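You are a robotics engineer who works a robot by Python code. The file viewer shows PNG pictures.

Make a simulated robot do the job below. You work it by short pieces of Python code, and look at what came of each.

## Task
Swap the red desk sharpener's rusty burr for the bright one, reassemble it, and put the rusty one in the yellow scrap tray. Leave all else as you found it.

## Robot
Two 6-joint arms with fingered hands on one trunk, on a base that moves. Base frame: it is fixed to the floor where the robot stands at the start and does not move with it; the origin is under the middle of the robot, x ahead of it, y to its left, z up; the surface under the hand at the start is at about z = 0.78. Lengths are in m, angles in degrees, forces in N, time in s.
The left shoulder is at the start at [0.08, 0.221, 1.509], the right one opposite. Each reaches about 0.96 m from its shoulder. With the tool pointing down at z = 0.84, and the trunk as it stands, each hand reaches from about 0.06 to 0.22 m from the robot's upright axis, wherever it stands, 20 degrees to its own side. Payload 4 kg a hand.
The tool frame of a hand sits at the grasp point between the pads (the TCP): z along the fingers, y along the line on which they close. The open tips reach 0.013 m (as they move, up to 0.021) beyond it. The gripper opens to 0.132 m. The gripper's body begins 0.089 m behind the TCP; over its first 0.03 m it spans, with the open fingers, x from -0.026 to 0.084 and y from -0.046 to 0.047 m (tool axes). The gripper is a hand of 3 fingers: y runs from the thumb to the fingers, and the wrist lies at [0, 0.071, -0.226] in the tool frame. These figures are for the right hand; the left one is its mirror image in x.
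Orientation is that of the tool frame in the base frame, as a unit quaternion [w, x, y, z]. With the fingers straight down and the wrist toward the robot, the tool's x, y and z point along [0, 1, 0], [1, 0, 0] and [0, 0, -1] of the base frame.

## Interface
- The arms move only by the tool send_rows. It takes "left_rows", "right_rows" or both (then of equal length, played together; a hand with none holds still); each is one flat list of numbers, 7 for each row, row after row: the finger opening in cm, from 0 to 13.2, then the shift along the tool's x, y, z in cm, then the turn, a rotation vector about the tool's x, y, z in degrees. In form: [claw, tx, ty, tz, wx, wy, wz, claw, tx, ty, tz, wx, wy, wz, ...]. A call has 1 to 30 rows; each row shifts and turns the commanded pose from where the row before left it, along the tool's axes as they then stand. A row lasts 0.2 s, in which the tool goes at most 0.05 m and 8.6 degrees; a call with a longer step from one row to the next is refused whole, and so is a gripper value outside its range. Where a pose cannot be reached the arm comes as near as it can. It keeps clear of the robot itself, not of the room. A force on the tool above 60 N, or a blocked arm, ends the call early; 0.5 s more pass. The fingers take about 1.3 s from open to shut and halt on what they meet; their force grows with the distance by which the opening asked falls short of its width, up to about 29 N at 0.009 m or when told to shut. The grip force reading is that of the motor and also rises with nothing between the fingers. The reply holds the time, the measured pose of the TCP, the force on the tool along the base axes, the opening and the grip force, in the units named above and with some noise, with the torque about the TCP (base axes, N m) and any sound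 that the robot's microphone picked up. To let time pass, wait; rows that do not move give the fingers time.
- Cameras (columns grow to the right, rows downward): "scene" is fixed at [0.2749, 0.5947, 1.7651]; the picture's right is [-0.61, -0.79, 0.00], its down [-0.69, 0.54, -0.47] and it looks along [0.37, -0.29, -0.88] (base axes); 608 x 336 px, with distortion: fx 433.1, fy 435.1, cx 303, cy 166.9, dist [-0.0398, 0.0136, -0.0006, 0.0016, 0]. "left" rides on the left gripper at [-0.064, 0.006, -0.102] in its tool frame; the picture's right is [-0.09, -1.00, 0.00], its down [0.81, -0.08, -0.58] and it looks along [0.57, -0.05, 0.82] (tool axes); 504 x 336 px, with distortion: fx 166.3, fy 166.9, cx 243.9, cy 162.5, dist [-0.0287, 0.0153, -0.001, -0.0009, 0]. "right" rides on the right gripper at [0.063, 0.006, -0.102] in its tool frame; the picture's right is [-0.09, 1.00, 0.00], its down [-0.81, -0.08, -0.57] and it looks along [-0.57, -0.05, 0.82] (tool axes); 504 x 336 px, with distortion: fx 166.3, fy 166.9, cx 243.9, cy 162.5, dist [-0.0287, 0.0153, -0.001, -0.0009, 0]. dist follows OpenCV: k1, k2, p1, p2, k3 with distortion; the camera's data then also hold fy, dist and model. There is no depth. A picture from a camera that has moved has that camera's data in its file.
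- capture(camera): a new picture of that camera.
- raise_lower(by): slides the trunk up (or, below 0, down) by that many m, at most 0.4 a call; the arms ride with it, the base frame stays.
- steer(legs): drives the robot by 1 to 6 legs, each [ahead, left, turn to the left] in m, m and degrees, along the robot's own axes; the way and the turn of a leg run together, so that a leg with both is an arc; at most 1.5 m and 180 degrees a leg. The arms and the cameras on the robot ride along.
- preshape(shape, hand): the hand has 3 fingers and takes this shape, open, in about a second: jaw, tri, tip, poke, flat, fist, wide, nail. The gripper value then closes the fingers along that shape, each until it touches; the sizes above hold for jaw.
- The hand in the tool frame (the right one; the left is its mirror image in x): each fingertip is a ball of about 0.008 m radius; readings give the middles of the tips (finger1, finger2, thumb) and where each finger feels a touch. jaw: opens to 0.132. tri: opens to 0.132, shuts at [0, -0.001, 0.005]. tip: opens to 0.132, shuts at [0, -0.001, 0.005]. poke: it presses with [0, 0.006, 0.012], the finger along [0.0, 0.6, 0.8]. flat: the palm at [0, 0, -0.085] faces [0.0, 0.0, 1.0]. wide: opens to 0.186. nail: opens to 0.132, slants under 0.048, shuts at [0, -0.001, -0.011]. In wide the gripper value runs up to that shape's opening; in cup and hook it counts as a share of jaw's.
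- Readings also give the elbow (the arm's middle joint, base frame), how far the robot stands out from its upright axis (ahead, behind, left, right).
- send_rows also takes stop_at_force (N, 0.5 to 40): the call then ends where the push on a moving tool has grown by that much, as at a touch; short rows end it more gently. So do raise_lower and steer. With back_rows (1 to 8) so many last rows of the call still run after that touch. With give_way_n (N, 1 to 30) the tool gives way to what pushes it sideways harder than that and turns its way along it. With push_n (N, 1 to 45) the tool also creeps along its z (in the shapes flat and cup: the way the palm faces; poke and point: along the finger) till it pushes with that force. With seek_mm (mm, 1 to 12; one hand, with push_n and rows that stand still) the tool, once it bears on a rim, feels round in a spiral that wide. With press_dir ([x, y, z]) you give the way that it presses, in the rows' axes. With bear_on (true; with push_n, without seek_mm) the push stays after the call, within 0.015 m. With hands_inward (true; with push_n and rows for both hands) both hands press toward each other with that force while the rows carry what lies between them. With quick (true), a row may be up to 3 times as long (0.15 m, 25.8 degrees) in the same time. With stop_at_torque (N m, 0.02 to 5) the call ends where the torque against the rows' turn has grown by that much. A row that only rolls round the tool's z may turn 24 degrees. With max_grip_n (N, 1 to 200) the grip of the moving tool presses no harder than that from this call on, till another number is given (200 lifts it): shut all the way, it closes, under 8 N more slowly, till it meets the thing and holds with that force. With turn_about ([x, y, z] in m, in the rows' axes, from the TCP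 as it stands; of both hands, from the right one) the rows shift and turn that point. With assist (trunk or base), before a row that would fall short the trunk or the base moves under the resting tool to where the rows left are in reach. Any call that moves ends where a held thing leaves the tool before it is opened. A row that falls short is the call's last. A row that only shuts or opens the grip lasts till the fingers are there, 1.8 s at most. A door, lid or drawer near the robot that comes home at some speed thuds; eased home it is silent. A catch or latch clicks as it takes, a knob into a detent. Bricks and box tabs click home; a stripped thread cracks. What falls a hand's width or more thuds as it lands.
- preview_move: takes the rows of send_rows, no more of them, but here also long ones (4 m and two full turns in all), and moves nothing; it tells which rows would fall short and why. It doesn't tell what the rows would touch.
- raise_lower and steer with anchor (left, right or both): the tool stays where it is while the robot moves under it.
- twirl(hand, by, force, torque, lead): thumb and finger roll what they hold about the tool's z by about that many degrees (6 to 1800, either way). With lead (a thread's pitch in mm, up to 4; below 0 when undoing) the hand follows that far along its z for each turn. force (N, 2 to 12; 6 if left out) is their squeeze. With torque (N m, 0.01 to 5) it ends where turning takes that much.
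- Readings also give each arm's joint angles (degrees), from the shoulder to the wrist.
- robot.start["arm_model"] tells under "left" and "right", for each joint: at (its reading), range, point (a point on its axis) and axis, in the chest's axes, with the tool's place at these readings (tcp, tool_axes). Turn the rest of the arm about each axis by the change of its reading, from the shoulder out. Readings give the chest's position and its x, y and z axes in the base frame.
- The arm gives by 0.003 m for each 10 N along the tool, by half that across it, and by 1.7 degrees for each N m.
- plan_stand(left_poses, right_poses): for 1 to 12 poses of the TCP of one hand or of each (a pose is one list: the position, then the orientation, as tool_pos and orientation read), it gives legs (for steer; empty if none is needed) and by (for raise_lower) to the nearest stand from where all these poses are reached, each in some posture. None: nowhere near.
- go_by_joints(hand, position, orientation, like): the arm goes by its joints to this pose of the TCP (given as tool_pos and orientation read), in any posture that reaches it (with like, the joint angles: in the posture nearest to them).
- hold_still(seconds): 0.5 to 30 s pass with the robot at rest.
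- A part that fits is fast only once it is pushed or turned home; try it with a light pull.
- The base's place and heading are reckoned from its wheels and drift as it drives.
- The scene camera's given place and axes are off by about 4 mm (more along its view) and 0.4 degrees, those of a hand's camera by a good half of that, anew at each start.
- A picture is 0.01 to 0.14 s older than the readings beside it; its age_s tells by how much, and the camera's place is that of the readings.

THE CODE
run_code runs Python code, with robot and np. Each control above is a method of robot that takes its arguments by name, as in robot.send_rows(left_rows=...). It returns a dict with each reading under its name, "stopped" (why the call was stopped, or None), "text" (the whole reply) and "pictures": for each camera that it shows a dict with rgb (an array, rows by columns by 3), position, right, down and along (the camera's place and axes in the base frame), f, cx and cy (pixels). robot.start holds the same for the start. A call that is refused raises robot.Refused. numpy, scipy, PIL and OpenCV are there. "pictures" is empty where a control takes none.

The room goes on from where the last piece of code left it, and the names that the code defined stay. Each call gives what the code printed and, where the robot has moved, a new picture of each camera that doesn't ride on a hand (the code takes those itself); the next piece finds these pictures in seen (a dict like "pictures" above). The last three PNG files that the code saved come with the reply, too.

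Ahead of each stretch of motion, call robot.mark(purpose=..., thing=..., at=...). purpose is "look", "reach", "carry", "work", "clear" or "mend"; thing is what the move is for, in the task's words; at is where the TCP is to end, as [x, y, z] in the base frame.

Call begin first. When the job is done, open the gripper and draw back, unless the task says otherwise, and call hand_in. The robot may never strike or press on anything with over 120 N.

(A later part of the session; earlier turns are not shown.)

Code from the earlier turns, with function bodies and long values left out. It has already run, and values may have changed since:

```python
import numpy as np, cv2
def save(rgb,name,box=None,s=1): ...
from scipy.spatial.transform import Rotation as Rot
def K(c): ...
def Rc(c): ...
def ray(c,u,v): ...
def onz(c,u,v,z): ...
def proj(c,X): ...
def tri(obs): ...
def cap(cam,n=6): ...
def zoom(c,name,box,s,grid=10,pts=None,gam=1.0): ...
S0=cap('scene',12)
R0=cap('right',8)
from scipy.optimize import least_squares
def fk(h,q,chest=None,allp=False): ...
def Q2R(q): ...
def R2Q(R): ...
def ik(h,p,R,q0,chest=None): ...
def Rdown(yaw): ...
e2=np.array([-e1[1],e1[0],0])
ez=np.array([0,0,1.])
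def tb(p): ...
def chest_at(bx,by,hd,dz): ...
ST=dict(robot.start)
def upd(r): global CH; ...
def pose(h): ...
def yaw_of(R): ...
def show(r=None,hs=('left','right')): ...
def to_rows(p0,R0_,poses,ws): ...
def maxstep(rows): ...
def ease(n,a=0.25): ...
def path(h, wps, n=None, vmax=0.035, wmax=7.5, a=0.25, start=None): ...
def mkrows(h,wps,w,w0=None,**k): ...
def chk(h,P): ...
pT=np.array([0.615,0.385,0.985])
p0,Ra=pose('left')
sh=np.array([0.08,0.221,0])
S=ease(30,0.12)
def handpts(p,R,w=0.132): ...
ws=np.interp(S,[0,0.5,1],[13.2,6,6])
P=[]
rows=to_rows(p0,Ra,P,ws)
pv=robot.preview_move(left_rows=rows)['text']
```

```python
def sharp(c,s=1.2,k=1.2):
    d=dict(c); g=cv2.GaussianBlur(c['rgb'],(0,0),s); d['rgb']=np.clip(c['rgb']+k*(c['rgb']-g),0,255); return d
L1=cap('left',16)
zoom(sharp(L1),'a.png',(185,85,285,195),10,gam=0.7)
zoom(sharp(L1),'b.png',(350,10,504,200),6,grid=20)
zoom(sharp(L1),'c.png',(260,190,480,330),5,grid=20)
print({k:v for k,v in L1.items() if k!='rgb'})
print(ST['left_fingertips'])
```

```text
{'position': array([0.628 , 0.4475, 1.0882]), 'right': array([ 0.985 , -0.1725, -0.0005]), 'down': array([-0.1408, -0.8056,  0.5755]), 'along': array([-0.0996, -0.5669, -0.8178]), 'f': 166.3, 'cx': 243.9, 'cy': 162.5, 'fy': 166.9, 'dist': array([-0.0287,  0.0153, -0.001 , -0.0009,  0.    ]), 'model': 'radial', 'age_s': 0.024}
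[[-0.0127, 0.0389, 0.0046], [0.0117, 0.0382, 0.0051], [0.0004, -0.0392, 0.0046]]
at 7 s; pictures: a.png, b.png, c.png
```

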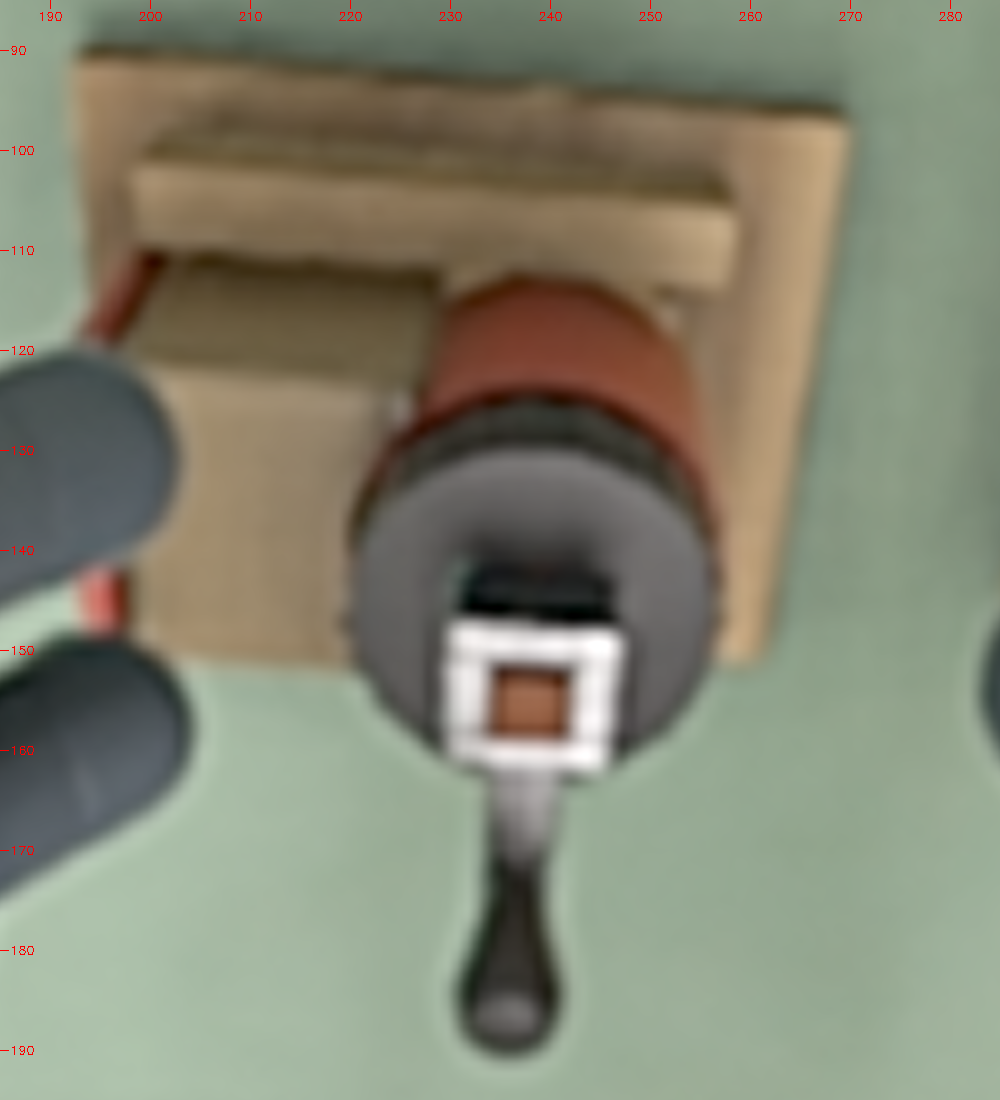

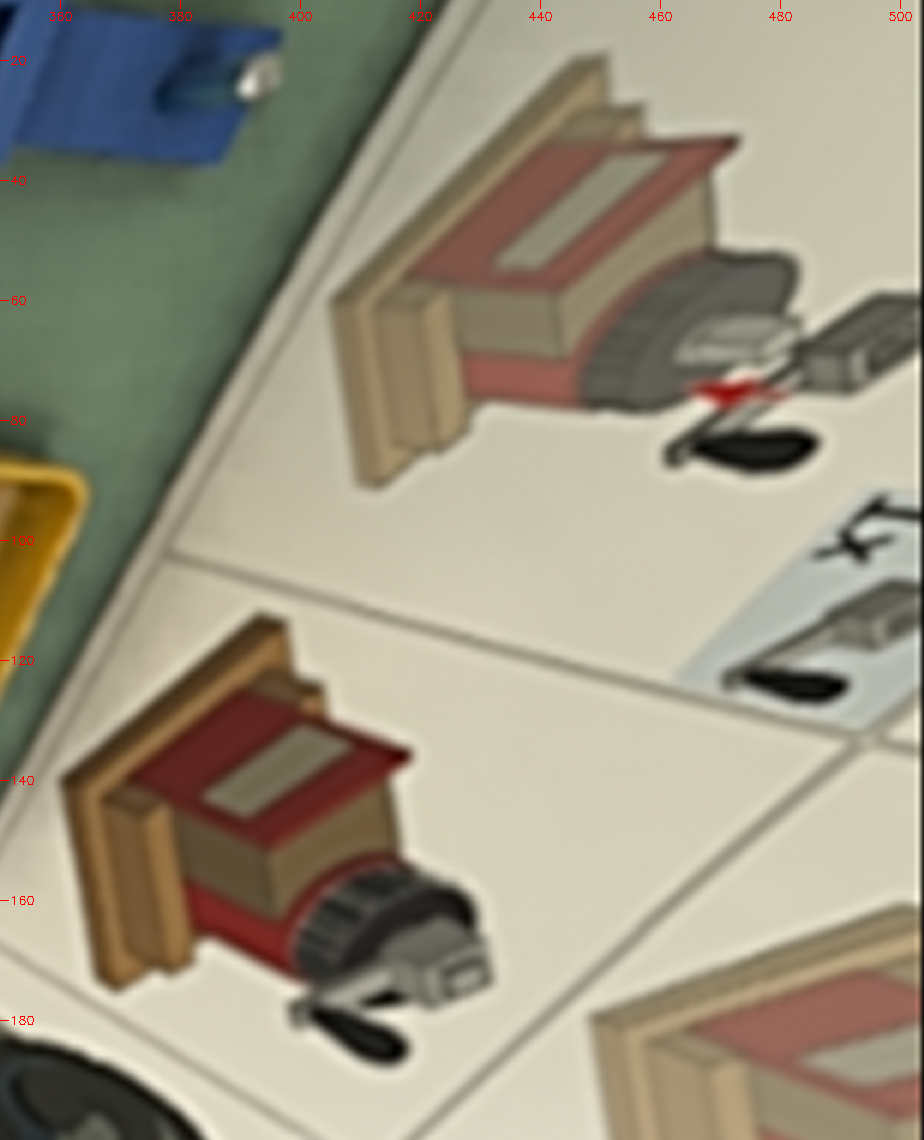

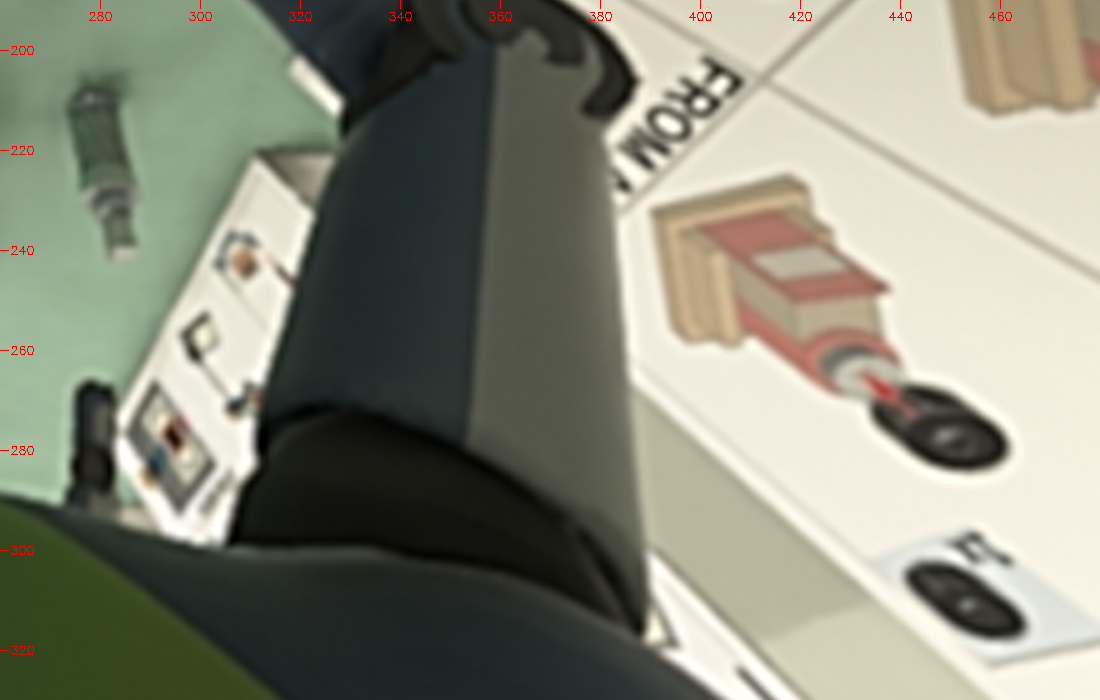

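```python
print('hub',tri([(S0,307.4,185.3),(L1,238.1,155.3)]))
for a,b in [((301,182.7),(247.2,147.5)),((310.3,179.3),(245.8,162.3)),((314.3,188),(229.8,161.3)),((305,191.8),(229.6,146.5))]:
    print(tri([(S0,*a),(L1,*b)]))
print('knob',tri([(S0,326.6,175.6),(L1,235.8,185.5)]))
print('base corner',tri([(S0,278.6,195.5),(L1,269.8,96.8)]),tri([(S0,300.3,243.3),(L1,192.5,90.8)]))
print('shank top',tri([(R0,320.8,144.9),(L1,284.3,240.2)]))
print('burr shoulder',tri([(R0,313.5,135),(L1,282.3,229.5)]))
print('burr bottom',tri([(R0,303.3,121),(L1,278.5,211.5)]))
print('ring',tri([(R0,163.3,129.3),(L1,193.5,226.3),(S0,437.3,192.6)]))
for z in [0.885,0.89,0.895]: print(z,[onz(L1,*b,z) for b in [(247.2,147.5),(245.8,162.3),(229.8,161.3),(229.6,146.5),(238.1,155.3)]])
```

```text
hub (array([0.5998, 0.3298, 0.9007]), [array([-0.1,  0.2]), array([0.3, 0.4])])
(array([0.6139, 0.3372, 0.8983]), [array([-0.2,  0.6]), array([0.7, 0.9])])
(array([0.608 , 0.3151, 0.8986]), [array([-0.1,  0.3]), array([0.4, 0.5])])
(array([0.5861, 0.321 , 0.8986]), [array([-0.1,  0.1]), array([0.2, 0.2])])
(array([0.5912, 0.3435, 0.8988]), [array([-0.2,  0.3]), array([0.4, 0.6])])
knob (array([0.5883, 0.2848, 0.9101]), [array([-0.1,  0.5]), array([0.6, 0.6])])
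base corner (array([0.658 , 0.3722, 0.8037]), [array([-0.1,  0.1]), array([0.1, 0.2])]) (array([0.5329, 0.4019, 0.7941]), [array([ 0. , -0.1]), array([ 0., -0.])])
shank top (array([0.6592, 0.0455, 0.8656]), [array([-0.3, -0.1]), array([0.2, 0.1])])
burr shoulder (array([0.6592, 0.0465, 0.8366]), [array([0., 0.]), array([-0., -0.])])
burr bottom (array([0.6592, 0.0473, 0.7799]), [array([-0.2, -0.1]), array([0.2, 0.1])])
ring (array([0.4215, 0.0709, 0.8187]), [array([ 1. , -0.3]), array([0.1, 0.9]), array([-0. ,  0.9])])
0.885 [array([0.6123, 0.3311, 0.885 ]), array([0.6061, 0.3065, 0.885 ]), array([0.583 , 0.3124, 0.885 ]), array([0.5882, 0.337 , 0.885 ]), array([0.5972, 0.3206, 0.885 ])]
0.89 [array([0.6126, 0.334 , 0.89  ]), array([0.6066, 0.31  , 0.89  ]), array([0.5841, 0.3157, 0.89  ]), array([0.5892, 0.3397, 0.89  ]), array([0.5979, 0.3237, 0.89  ])]
0.895 [array([0.613 , 0.3369, 0.895 ]), array([0.6072, 0.3134, 0.895 ]), array([0.5852, 0.319 , 0.895 ]), array([0.5902, 0.3424, 0.895 ]), array([0.5987, 0.3269, 0.895 ])]
at 7 s; pictures: none, as the robot has not moved
```

```python
def go(h,wps,w,w0=None,send={},**k):
    rows,P=mkrows(h,wps,w,w0,**k)
    n,ms,mr=maxstep(rows)
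    assert n<=30 and ms<=5 and mr<=8.6,(n,ms,mr)
    r=upd(robot.send_rows(**{h+'_rows':rows},**send)); show(r,(h,)); return r
robot.mark(purpose='reach',thing="sharpener's crank",at=[0.599,0.327,0.89])
go('left',[([0.599,0.327,0.932],166)],4.6,6.0,vmax=0.02)
L2=cap('left',16); zoom(sharp(L2),'a.png',(185,75,305,205),9,gam=0.7)
```

```text
stopped: None t 8.8
left [0.5983 0.3288 0.9328] yaw 165.8 z [-0.    -0.003 -1.   ] F [0.1, -0.1, 0.4] M [0.03, 0.01, -0.03] w 0.0456 g 0.0 q [15.4, 12.7, 0.0, 85.4, 20.9, -63.5, 146.9]
  > left joints allow a turn about the tool's z of: [100.0, -20.0]
at 9 s; pictures: scene, a.png
```

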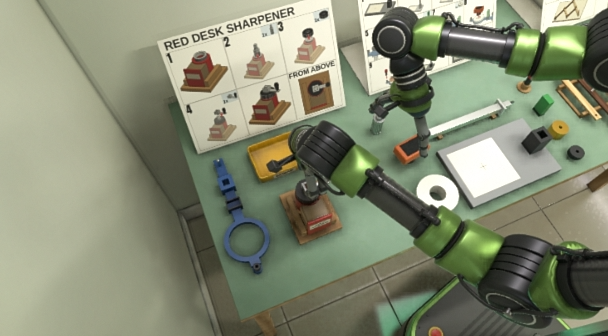

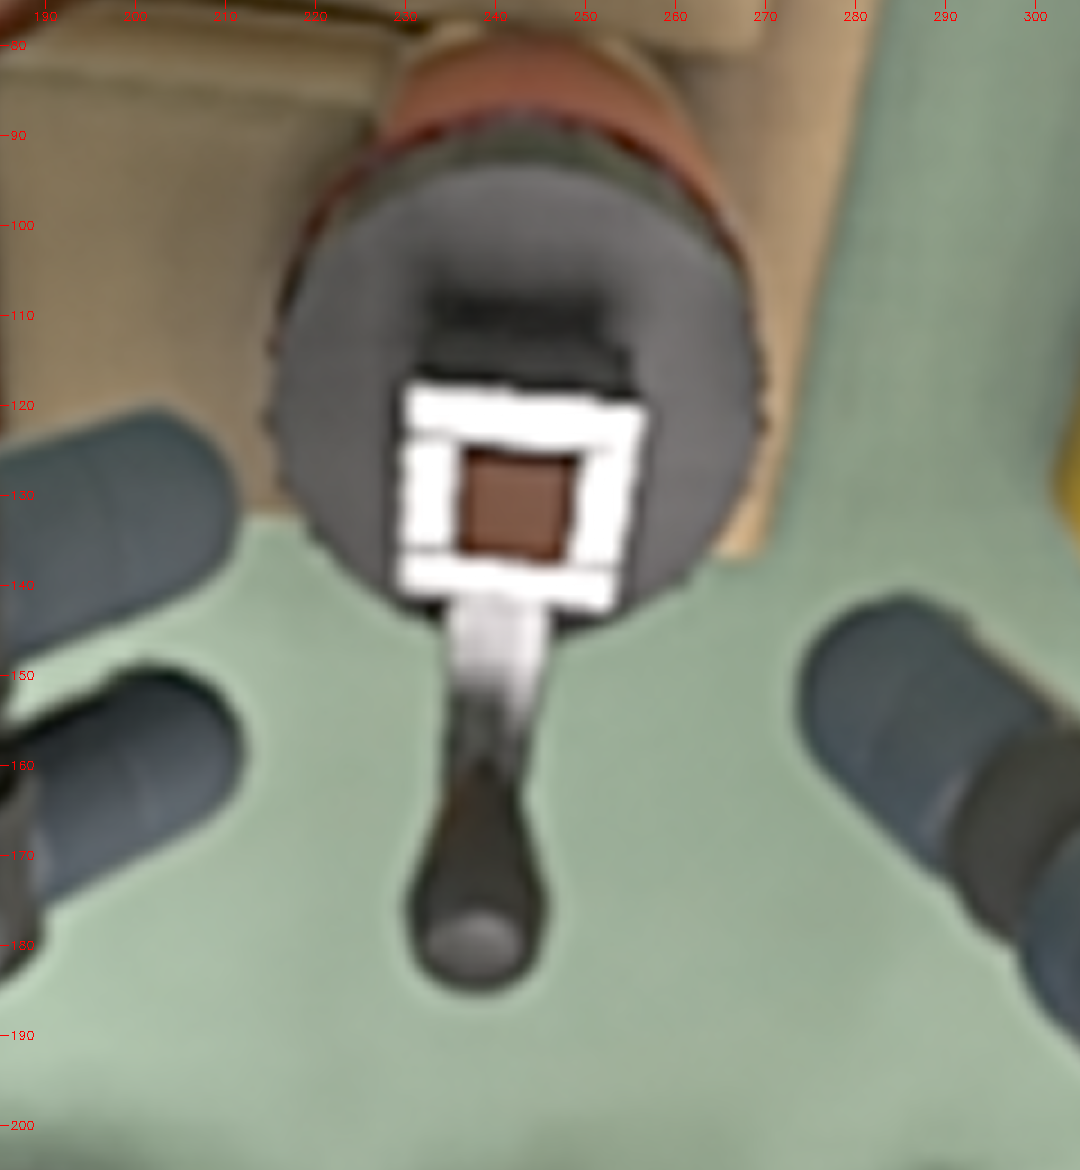

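```python
c1=[(247.2,147.5),(245.8,162.3),(229.8,161.3),(229.6,146.5),(238.1,155.3)]
c2=[(256.6,120.2),(253.2,143.0),(229.3,140.5),(229.8,117.3),(242.3,131.0)]
for a,b in zip(c1,c2): print(tri([(L1,*a),(L2,*b)]))
print('knob',tri([(L1,235.8,184.8),(L2,238,177.5)]))
def circ_fit(c,pts,z):
    X=np.array([onz(c,u,v,z)[:2] for u,v in pts]); A=np.c_[2*X,np.ones(len(X))]
    s=np.linalg.lstsq(A,(X**2).sum(1),rcond=None)[0]; r=np.sqrt(s[2]+s[0]**2+s[1]**2)
    return s[:2],round(r,4),np.abs(np.linalg.norm(X-s[:2],axis=1)-r).max().round(4)
k1=[(238.5,129.7),(226,134),(220.2,146),(224,156),(256.3,147),(252,135.2),(250,158.5)]
k2=[(243,93.2),(227,98),(217,111),(215.7,123),(221,135.5),(259,99),(268,112),(269,124),(261,139)]
for z in [0.865,0.87,0.875,0.88]: print(z,circ_fit(L1,k1,z),circ_fit(L2,k2,z))
p,R=pose('left')
ft=np.array(ST['left_fingertips'])@R.T+p; print(ST['left_fingertips'],proj(L2,ft))
for z in [0.89,0.895]: print(z,[onz(L2,*b,z) for b in c2])
```

```text
(array([0.6114, 0.3304, 0.8829]), [array([-0.5, -0.2]), array([0.8, 0.3])])
(array([0.6054, 0.3083, 0.8866]), [array([-0.6, -0.3]), array([0.9, 0.4])])
(array([0.584 , 0.3195, 0.8953]), [array([-0.9, -0. ]), array([1.4, 0.1])])
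(array([0.5879, 0.3393, 0.8889]), [array([-0.8, -0. ]), array([1.2, 0.1])])
(array([0.5973, 0.3257, 0.8924]), [array([-0.8, -0.2]), array([1.2, 0.3])])
knob (array([0.5798, 0.2565, 0.8753]), [array([-0.3, -0.1]), array([0.4, 0.2])])
0.865 (array([0.5974, 0.3231]), np.float64(0.0282), np.float64(0.0005)) (array([0.5958, 0.3241]), np.float64(0.029), np.float64(0.0003))
0.87 (array([0.5981, 0.3259]), np.float64(0.0275), np.float64(0.0004)) (array([0.5961, 0.3261]), np.float64(0.0281), np.float64(0.0003))
0.875 (array([0.5988, 0.3286]), np.float64(0.0269), np.float64(0.0004)) (array([0.5965, 0.328 ]), np.float64(0.0273), np.float64(0.0003))
0.88 (array([0.5995, 0.3314]), np.float64(0.0263), np.float64(0.0004)) (array([0.5969, 0.33  ]), np.float64(0.0264), np.float64(0.0003))
[[-0.0117, 0.0316, 0.0054], [0.0119, 0.0312, 0.0047], [0.0, -0.0311, 0.0042]] [[200.612  128.9357]
 [202.5993 157.6382]
 [284.9991 151.4618]]
0.89 [array([0.6106, 0.3336, 0.89  ]), array([0.6047, 0.3108, 0.89  ]), array([0.5818, 0.3171, 0.89  ]), array([0.587, 0.34 , 0.89 ]), array([0.596 , 0.3251, 0.89  ])]
0.895 [array([0.6105, 0.3355, 0.895 ]), array([0.6048, 0.3135, 0.895 ]), array([0.5827, 0.3196, 0.895 ]), array([0.5877, 0.3417, 0.895 ]), array([0.5965, 0.3273, 0.895 ])]
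at 9 s; pictures: none, as the robot has not moved
```

```python
cs=[robot.capture(camera='left')['pictures']['left'] for i in range(4)]
print([c['position'] for c in cs])
TC={}
for h in ['left','right']:
    c=robot.start['pictures'][h]; p=np.array(robot.start[h+'_tool_pos']); R=Q2R(robot.start[h+'_orientation'])
    TC[h]=(R.T@(c['position']-p),Rc(c)@R); print(h,TC[h])
def toolpose(h,c):
    R=Rc(c).T@TC[h][1]; U,_,V=np.linalg.svd(R); R=U@V
    return c['position']-R@TC[h][0],R
p,R=toolpose('left',L2); print(p,yaw_of(R),R[:,2])
go('left',[([0.5962,0.326,0.889],166)],4.0,4.6,vmax=0.015,start=(p,R))
L3=cap('left',12); zoom(sharp(L3),'a.png',(185,85,305,225),8,gam=0.7)
print(toolpose('left',L3)[0])
```

```text
[array([0.6082, 0.3906, 1.0357]), array([0.6082, 0.3906, 1.0357]), array([0.6082, 0.3906, 1.0357]), array([0.6082, 0.3906, 1.0357])]
left (array([-0.0619,  0.0064, -0.102 ]), array([[-0.0917, -0.9958,  0.0007],
       [ 0.8151, -0.0755, -0.5744],
       [ 0.5721, -0.0521,  0.8186]]))
right (array([ 0.0626,  0.004 , -0.1018]), array([[-0.0967,  0.9953, -0.0008],
       [-0.8141, -0.0796, -0.5751],
       [-0.5726, -0.0551,  0.8181]]))
[0.599  0.3287 0.9339] 165.884354560016 [-0.0028 -0.0032 -1.    ]
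stopped: None t 10.4
left [0.5976 0.3243 0.8919] yaw 166.2 z [-0.001  0.004 -1.   ] F [-0.8, -0.7, 4.0] M [0.06, 0.1, 0.03] w 0.0402 g 0.1 q [14.8, 12.5, 0.0, 78.4, 21.4, -56.1, 145.0]
  > left_touch: [[-0.0073, 0.0281, 0.0137], -, -]
  > left joints allow a turn about the tool's z of: [330.0, -20.0]
[0.6001 0.324  0.8907]
at 10 s; pictures: scene, a.png
```

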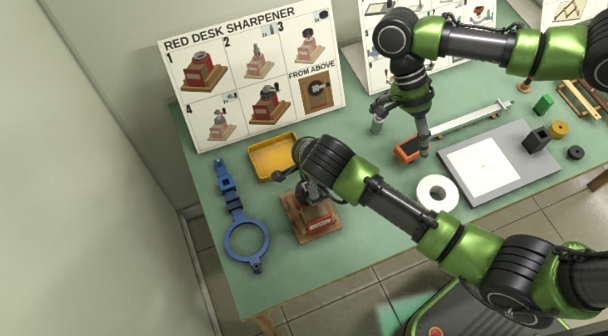

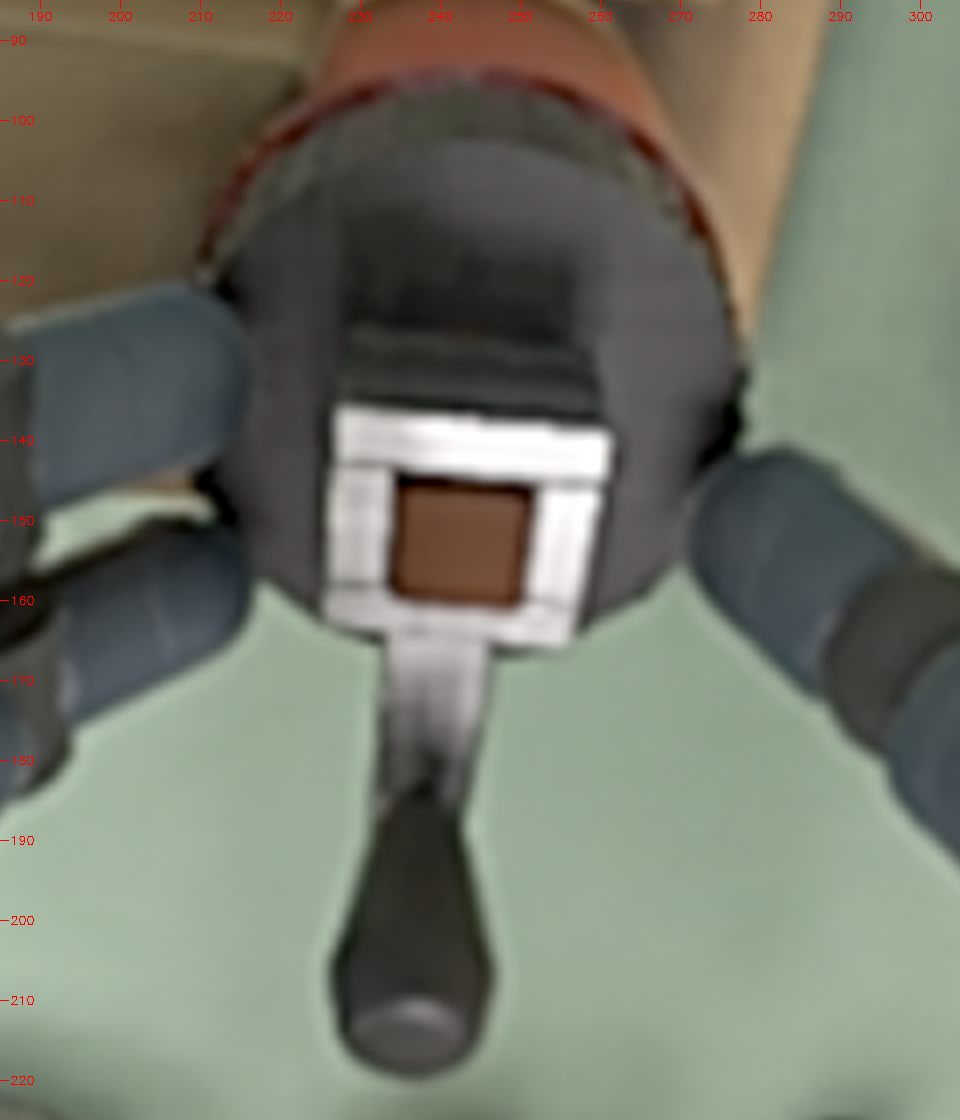

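```python
c3=[(261.5,139),(257,166),(225.3,163),(226.8,135.3),(242.5,152.3)]
for a,b,c in zip(c1,c2,c3): print(tri([(L1,*a),(L2,*b),(L3,*c)]))
TC['left']=(np.array([-0.064,0.006,-0.102]),TC['left'][1]); TC['right']=(np.array([0.063,0.006,-0.102]),TC['right'][1])
for c in [robot.start['pictures']['left'],L1,L2,L3]:
    p,R=toolpose('left',c); print(p,yaw_of(R),R[:,2])
p,R=toolpose('right',R0); print(p,yaw_of(R),R[:,2])
p,R=toolpose('left',L3)
for z in [0.894,0.896,0.898]:
    X=np.array([onz(L3,*b,z) for b in c3]); print(z,X[:4].mean(0),R.T@(X[:4].mean(0)-p),[np.linalg.norm(X[i]-X[(i+1)%4]).round(4) for i in range(4)])
    for c,cc in [(L1,c1),(L2,c2)]:
        X=np.array([onz(c,*b,z) for b in cc]); print('    ',X[:4].mean(0),[np.linalg.norm(X[i]-X[(i+1)%4]).round(4) for i in range(4)])
print(robot.capture(camera='left')['text'])
```

```text
(array([0.612 , 0.3325, 0.8886]), [array([-0.3,  0.5]), array([1.5, 0.3]), array([-1.4, -1.4])])
(array([0.6064, 0.3123, 0.8933]), [array([-0.4,  0. ]), array([ 1.7, -0. ]), array([-1.4, -0. ])])
(array([0.584 , 0.3185, 0.8936]), [array([-0.6, -0.1]), array([1.7, 0.2]), array([-1. ,  0.1])])
(array([0.5885, 0.339 , 0.8892]), [array([-0.3,  0.3]), array([1.9, 0.5]), array([-1.8, -1.2])])
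(array([0.598 , 0.327 , 0.8953]), [array([-0.5,  0.1]), array([1.7, 0.2]), array([-1.2, -0.4])])
[0.2538 0.7419 0.9742] -5.731308805663831e-05 [-0.0014 -0.0014 -1.    ]
[0.617  0.384  0.9863] 164.80494965895562 [ 0.     -0.0014 -1.    ]
[0.5981 0.3267 0.9339] 165.884354560016 [-0.0028 -0.0032 -1.    ]
[0.5992 0.3221 0.8907] 166.3938983467916 [ 0.0024  0.0023 -1.    ]
[0.5559 0.1067 0.9698] 0.16202399221867259 [-0.0014 -0.0014 -1.    ]
0.894 [0.5988 0.3264 0.894 ] [-0.0041  0.0014 -0.0033] [np.float64(0.0221), np.float64(0.0233), np.float64(0.0221), np.float64(0.0229)]
     [0.5988 0.3273 0.894 ] [np.float64(0.0243), np.float64(0.0228), np.float64(0.024), np.float64(0.0236)]
     [0.5964 0.3271 0.894 ] [np.float64(0.0229), np.float64(0.0231), np.float64(0.0228), np.float64(0.0238)]
0.896 [0.599  0.3276 0.896 ] [-0.0053  0.0015 -0.0053] [np.float64(0.0216), np.float64(0.0229), np.float64(0.0216), np.float64(0.0225)]
     [0.5991 0.3286 0.896 ] [np.float64(0.024), np.float64(0.0226), np.float64(0.0238), np.float64(0.0234)]
     [0.5965 0.328  0.896 ] [np.float64(0.0226), np.float64(0.0227), np.float64(0.0225), np.float64(0.0234)]
0.898 [0.5992 0.3288 0.898 ] [-0.0065  0.0016 -0.0073] [np.float64(0.0212), np.float64(0.0224), np.float64(0.0212), np.float64(0.022)]
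     [0.5994 0.3298 0.898 ] [np.float64(0.0238), np.float64(0.0223), np.float64(0.0235), np.float64(0.0231)]
     [0.5967 0.3289 0.898 ] [np.float64(0.0223), np.float64(0.0224), np.float64(0.0221), np.float64(0.0231)]
taken
at 10 s; pictures: none, as the robot has not moved
```

```python
def toolcam(h,c):
    d=dict(c); d['position']=TC[h][0]; d['right'],d['down'],d['along']=TC[h][1]; return d
T3=toolcam('left',L3)
k3=[(243,102.3),(228,105.5),(258,105.5),(270,114.5),(276.5,128),(267,155.5),(260,162),(220,159.5),(216,113.5)]
for z in [0.011,0.013,0.015]: print(z,circ_fit(T3,k3,z))
for z in [-0.006,-0.004,-0.002,0]:
    X=np.array([onz(T3,*b,z) for b in c3]); print(z,X[:4].mean(0),[np.linalg.norm(X[i]-X[(i+1)%4]).round(4) for i in range(4)],np.degrees(np.arctan2(*(X[1]+X[2]-X[0]-X[3])[[1,0]])).round(1))
print(ST['left_fingertips'],proj(T3,np.array(ST['left_fingertips'])))
zoom(L3,'a.png',(195,85,295,185),10,gam=0.55,pts=k3+c3+list(proj(T3,np.array(ST['left_fingertips']))))
```

```text
0.011 (array([-0.0072,  0.0022]), np.float64(0.0262), np.float64(0.0008))
0.013 (array([-0.0062,  0.0022]), np.float64(0.0266), np.float64(0.0009))
0.015 (array([-0.0052,  0.0021]), np.float64(0.0271), np.float64(0.0009))
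-0.006 [-0.0058  0.0015 -0.006 ] [np.float64(0.0215), np.float64(0.0227), np.float64(0.0215), np.float64(0.0223)] 0.4
-0.004 [-0.0045  0.0014 -0.004 ] [np.float64(0.022), np.float64(0.0232), np.float64(0.022), np.float64(0.0227)] 0.4
-0.002 [-0.0033  0.0013 -0.002 ] [np.float64(0.0224), np.float64(0.0236), np.float64(0.0224), np.float64(0.0232)] 0.4
0 [-0.0021  0.0012  0.    ] [np.float64(0.0229), np.float64(0.0241), np.float64(0.0229), np.float64(0.0237)] 0.4
[[-0.0122, 0.028, 0.0047], [0.0124, 0.0277, 0.0055], [0.0, -0.0295, 0.003]] [[205.7853 132.6567]
 [207.5825 161.0631]
 [283.3256 155.1657]]
at 10 s; pictures: a.png
```

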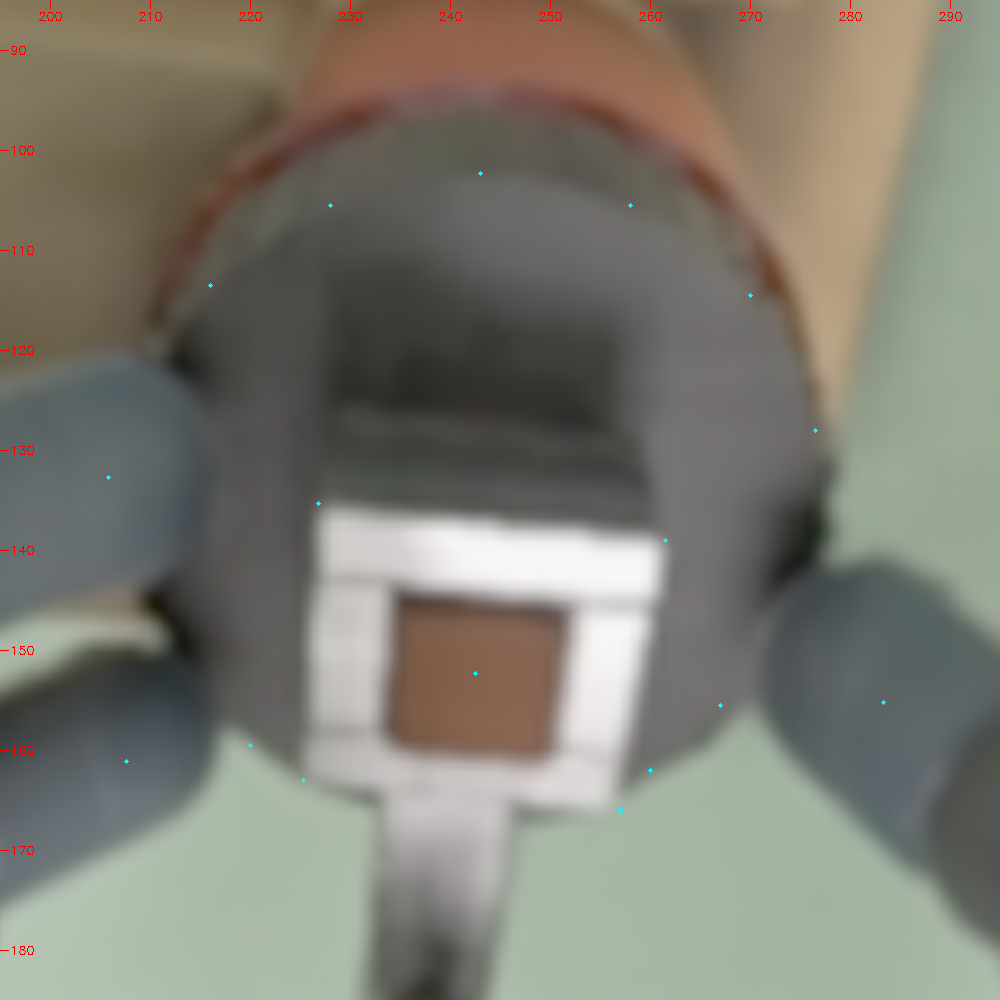

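```python
def rowsend(h,rows,**k):
    r=upd(robot.send_rows(**{h+'_rows':[float(x) for row in rows for x in row]},**k)); show(r,(h,)); return r
rowsend('left',[[3.8,-0.1,0.03,-0.3,0,0,0],[3.4,-0.37,0.09,-0.13,0,0,0],[3.0,0,0,0,0,0,0],[0,0,0,0,0,0,0]],max_grip_n=22)
L4=cap('left',12); zoom(L4,'a.png',(185,85,305,225),8,gam=0.6)
print(toolpose('left',L4)[0],ST['left_fingertips'])
```

```text
stopped: None t 12.7
left [0.5965 0.3292 0.8931] yaw 166.2 z [ 0.     0.003 -1.   ] F [1.6, 0.5, -0.2] M [0.0, 0.02, -0.01] w 0.0184 g 22.3 q [15.6, 12.3, 0.0, 79.2, 21.9, -56.9, 144.3]
  > left_mean force: [0.48, 0.11, 0.07]
  > left_touch: [[-0.0076, 0.0111, 0.0053], [0.0115, 0.0101, 0.005], [0.0008, -0.0122, 0.0042]]
  > right_mean force: [0.26, -0.11, -0.06]
  > left joints allow a turn about the tool's z of: [330.0, -20.0]
[0.597  0.3288 0.8934] [[-0.0118, 0.0155, 0.0053], [0.0116, 0.0152, 0.0051], [0.0007, -0.0185, 0.0036]]
at 13 s; pictures: scene, a.png
```

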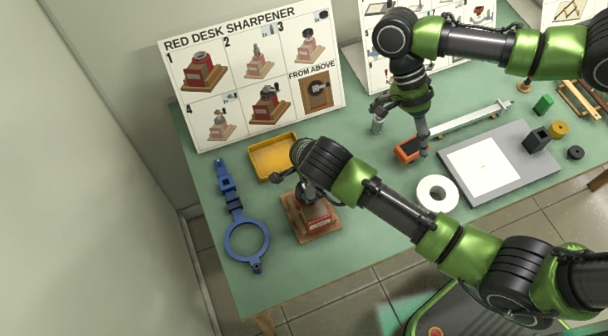

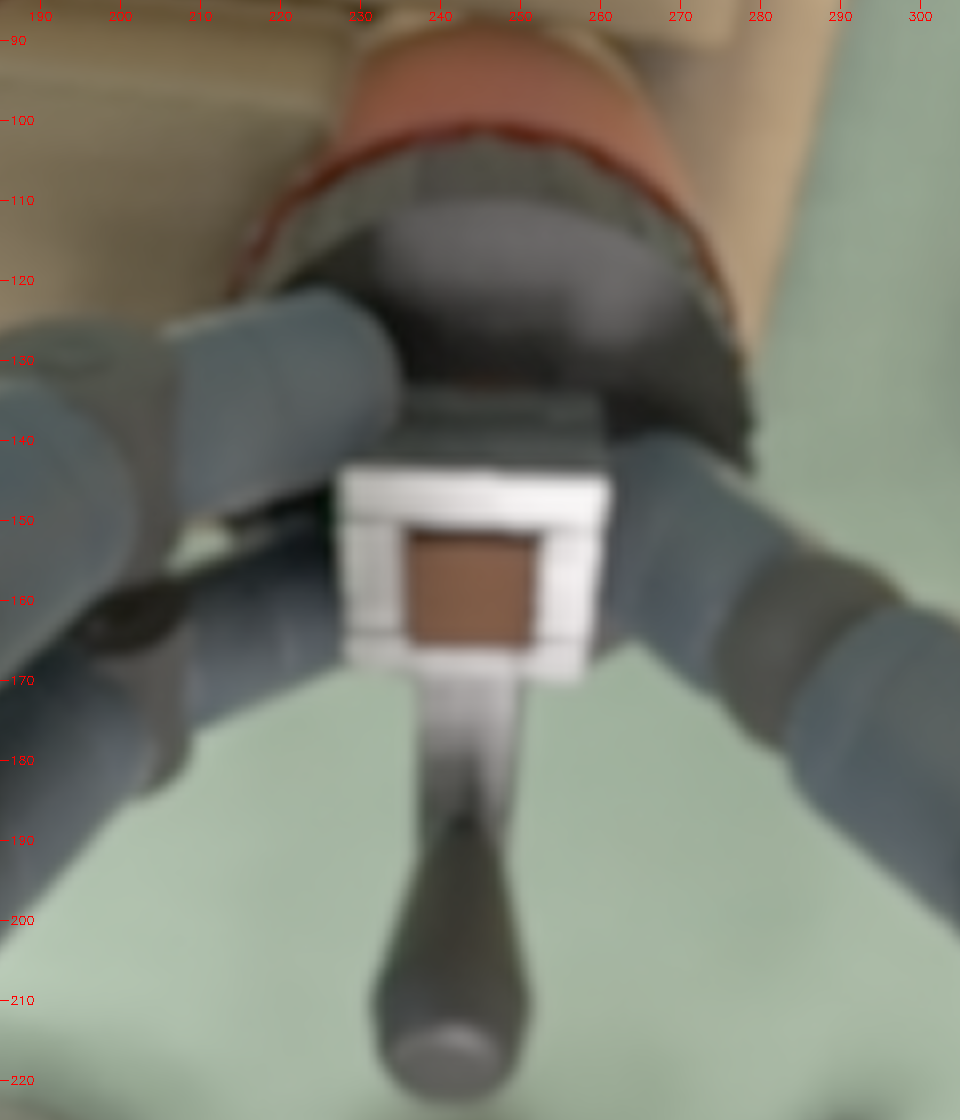

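```python
robot.mark(purpose='work',thing="sharpener's crank",at=[0.597,0.329,0.935])
PL_grasp=toolpose('left',L4)
r=rowsend('left',[[0,0,0,-0.2,0,0,0]]*4,stop_at_force=18)
L5=cap('left',12); zoom(L5,'a.png',(165,55,325,225),6,gam=0.6)
print(toolpose('left',L5)[0])
```

```text
stopped: None t 14.1
left [0.596  0.3289 0.9011] yaw 166.2 z [ 0.     0.003 -1.   ] F [0.4, 0.8, -1.1] M [0.01, 0.0, -0.05] w 0.018 g 21.9 q [15.5, 12.2, 0.0, 80.6, 21.5, -58.1, 145.0]
  > left_touch: [[-0.0081, 0.0111, 0.0049], [0.0107, 0.01, 0.0043], [0.0006, -0.0116, 0.0035]]
  > left joints allow a turn about the tool's z of: [330.0, -20.0]
[0.5979 0.3288 0.9011]
at 14 s; pictures: scene, a.png
```

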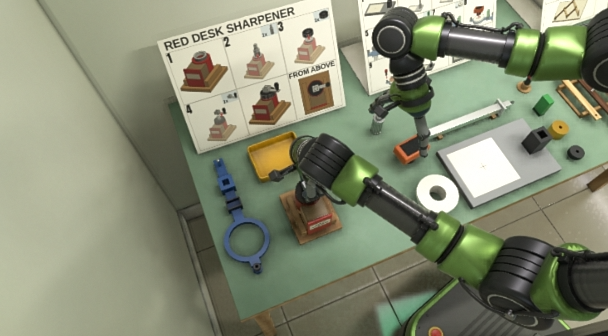

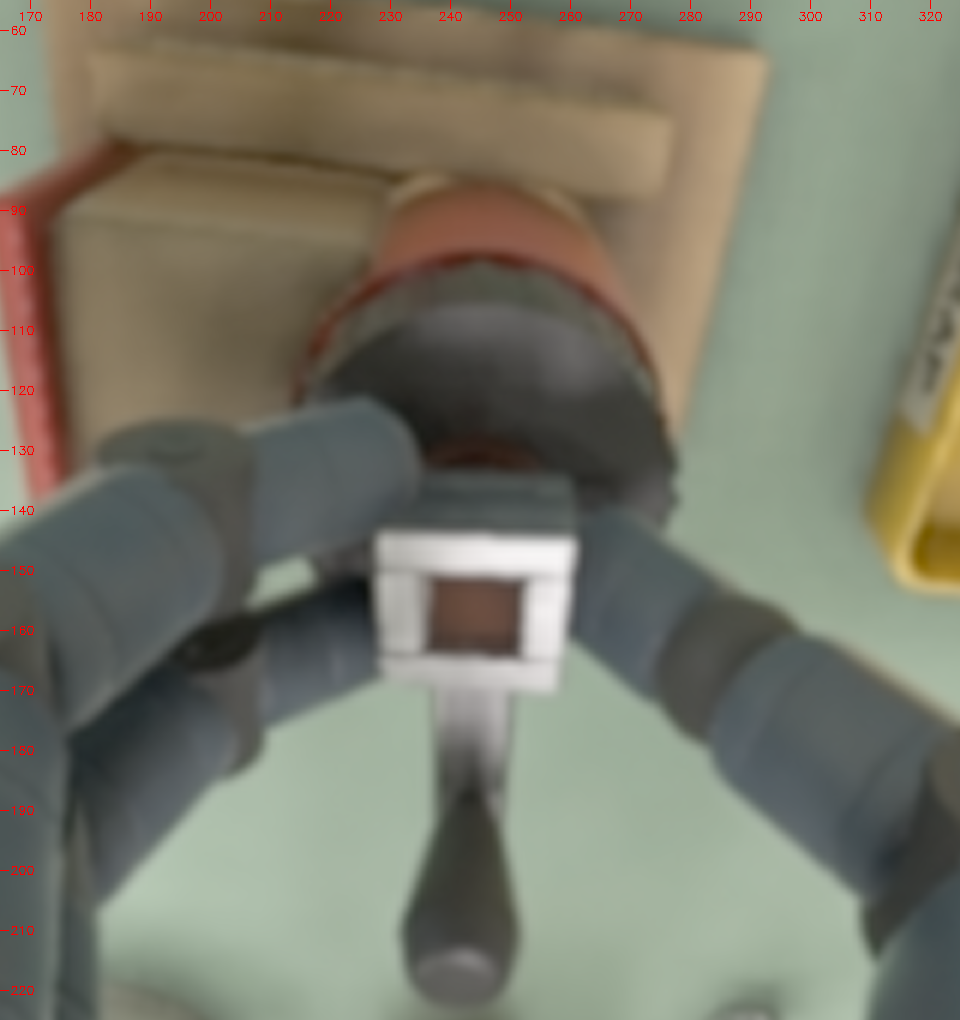

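```python
robot.mark(purpose='carry',thing="sharpener's crank",at=[0.597,0.329,0.933])
r=rowsend('left',[[0,0,0,-0.4,0,0,0],[0,0,0,-0.6,0,0,0],[0,0,0,-0.8,0,0,0],[0,0,0,-0.8,0,0,0],[0,0,0,-0.6,0,0,0]])
L6=cap('left',16); zoom(L6,'a.png',(185,75,305,225),8,gam=0.6)
print(toolpose('left',L6)[0])
S1=cap('scene',6); zoom(S1,'b.png',(265,150,355,250),9)
```

```text
stopped: None t 15.6
left [0.596  0.3286 0.9331] yaw 166.2 z [ 0.     0.003 -1.   ] F [0.0, 0.7, -0.5] M [0.04, 0.0, -0.01] w 0.0166 g 15.4 q [15.4, 12.1, 0.0, 86.0, 20.4, -63.0, 147.2]
  > left_touch: [[-0.006, 0.0078, 0.0043], [0.0105, 0.0118, 0.0055], [0.0004, -0.0089, 0.0036]]
  > left joints allow a turn about the tool's z of: [100.0, -20.0]
[0.5974 0.328  0.9335]
at 16 s; pictures: scene, a.png, b.png
```

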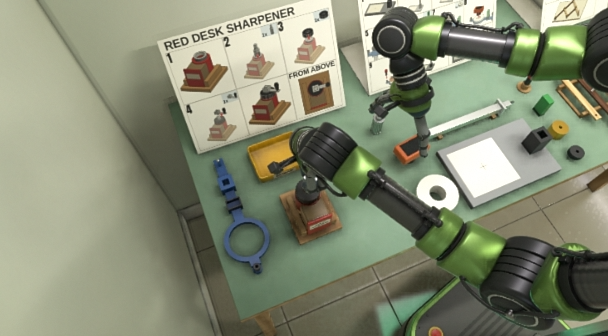

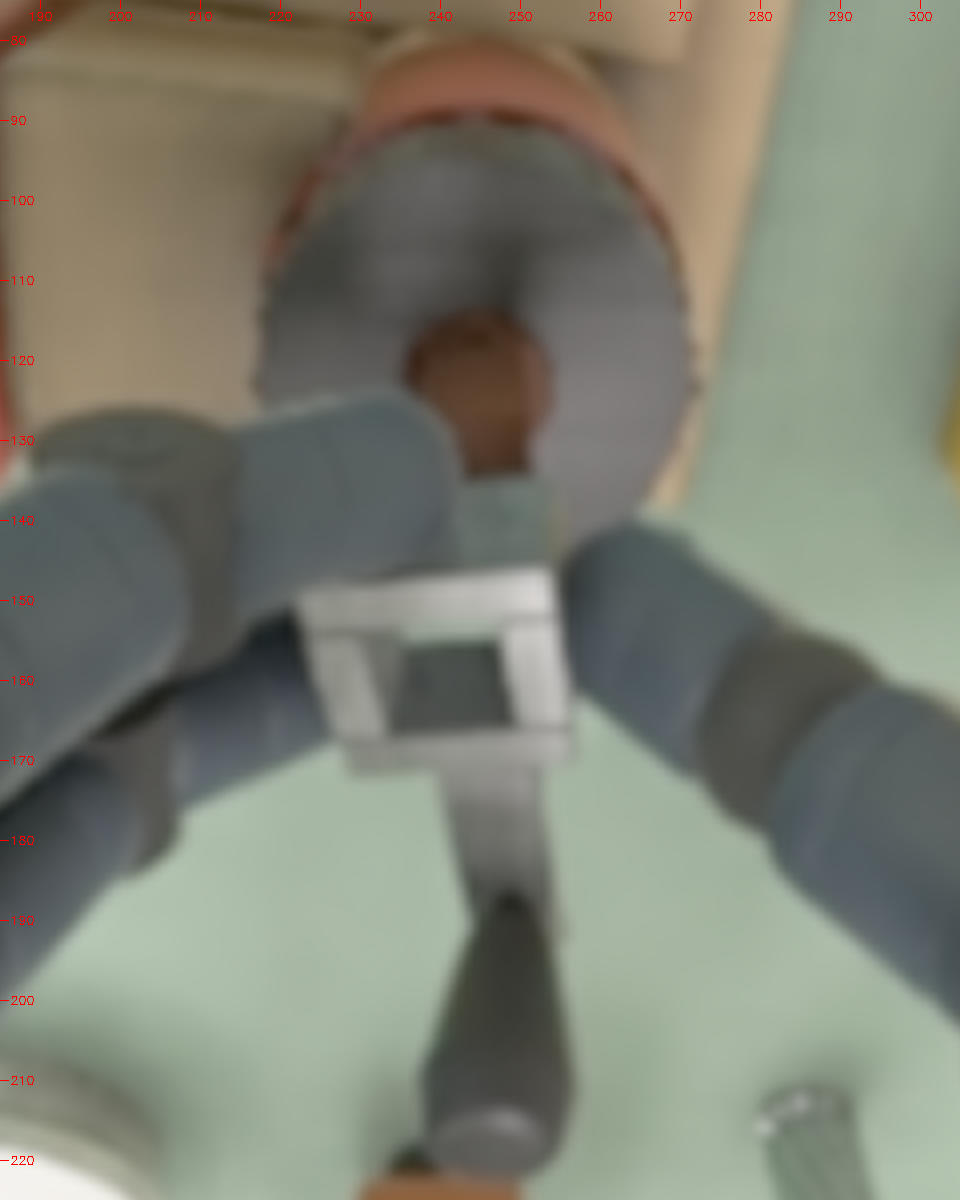

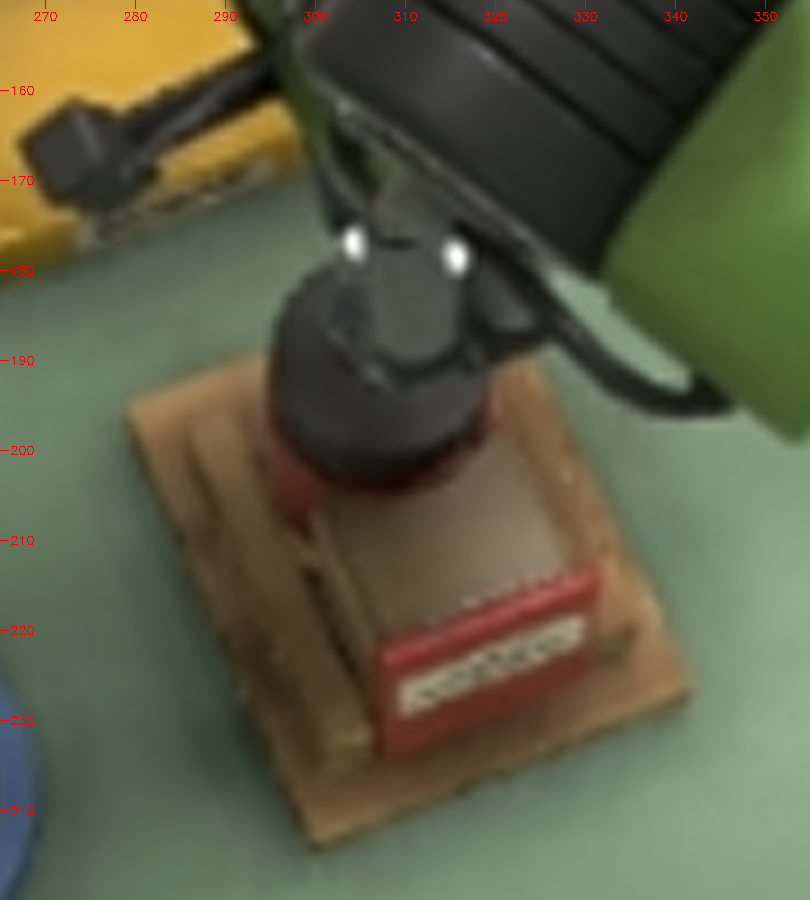

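```python
def fitpose(c,model,uv,x0=None):
    def f(x):
        X=Rot.from_rotvec(x[3:]).apply(model)+x[:3]; return (proj(c,X)-np.array(uv)).ravel()
    s=least_squares(f,np.zeros(6) if x0 is None else x0); return s.x,np.abs(s.fun).max()
# crank frame = tool frame at ideal grasp, origin at hub top centre
T4=toolcam('left',L4)
a=0.0114
hubm=np.array([[-a,-a,0],[a,-a,0],[a,a,0],[-a,a,0]])
print('L3',fitpose(T3,hubm,c3[:4]))
c4=[(261.5,144.5),(258,170.3),(228,168.7),(227.4,143.2)]
print('L4',fitpose(T4,hubm,c4))
# knob centre from its width in L2 and L3 and triangulation in the hub frame
def hubframe(c,uv):
    T=toolcam('left',c)
    s=least_squares(lambda x:(proj(T,Rot.from_rotvec([0,0,x[3]]).apply(hubm)+x[:3])-np.array(uv)).ravel(),np.zeros(4)); x=s.x
    R=Rot.from_rotvec([0,0,x[3]]).as_matrix(); d=dict(T); d['position']=R.T@(T['position']-x[:3]); d['right'],d['down'],d['along']=Rc(T)@R
    return d,x
H1,x1=hubframe(L1,c1[:4]);H2,x2=hubframe(L2,c2[:4]);H3,x3=hubframe(L3,c3[:4]);H4,x4=hubframe(L4,c4)
print(x1,x2,x3,x4)
kn,res=tri([(H1,235.8,184.8),(H2,238,177),(H3,236.6,208.5),(H4,241.5,212)]); print('knob',kn,res)
for u,v in [(260.3,134.5)]:
    d=ray(H4,u,v); t=(-a-H4['position'][0])/d[0]; print('hub bottom',H4['position']+t*d)
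zoom(L6,'a.png',(210,120,275,230),10,gam=0.6)
zoom(L4,'b.png',(210,120,275,230),10,gam=0.6)
```

```text
L3 (array([-0.0045,  0.0015, -0.0041,  0.0293, -0.0554,  0.0055]), np.float64(0.3290844427233992))
L4 (array([ 0.0009,  0.0002, -0.003 ,  0.01  , -0.0686, -0.0463]), np.float64(0.15333325524261454))
[ 0.0551  0.0029  0.0857 -0.0314] [-0.0011  0.0018  0.0378  0.0062] [-0.0037  0.0014 -0.0027  0.0141] [ 0.0021  0.0001 -0.0011 -0.0424]
knob [ 0.0391  0.0004 -0.0175] [array([0.5, 0.5]), array([-0.1, -0.7]), array([ 0.1, -0. ]), array([-0.8, -0. ])]
hub bottom [-0.0114 -0.0121  0.0154]
at 16 s; pictures: a.png, b.png
```

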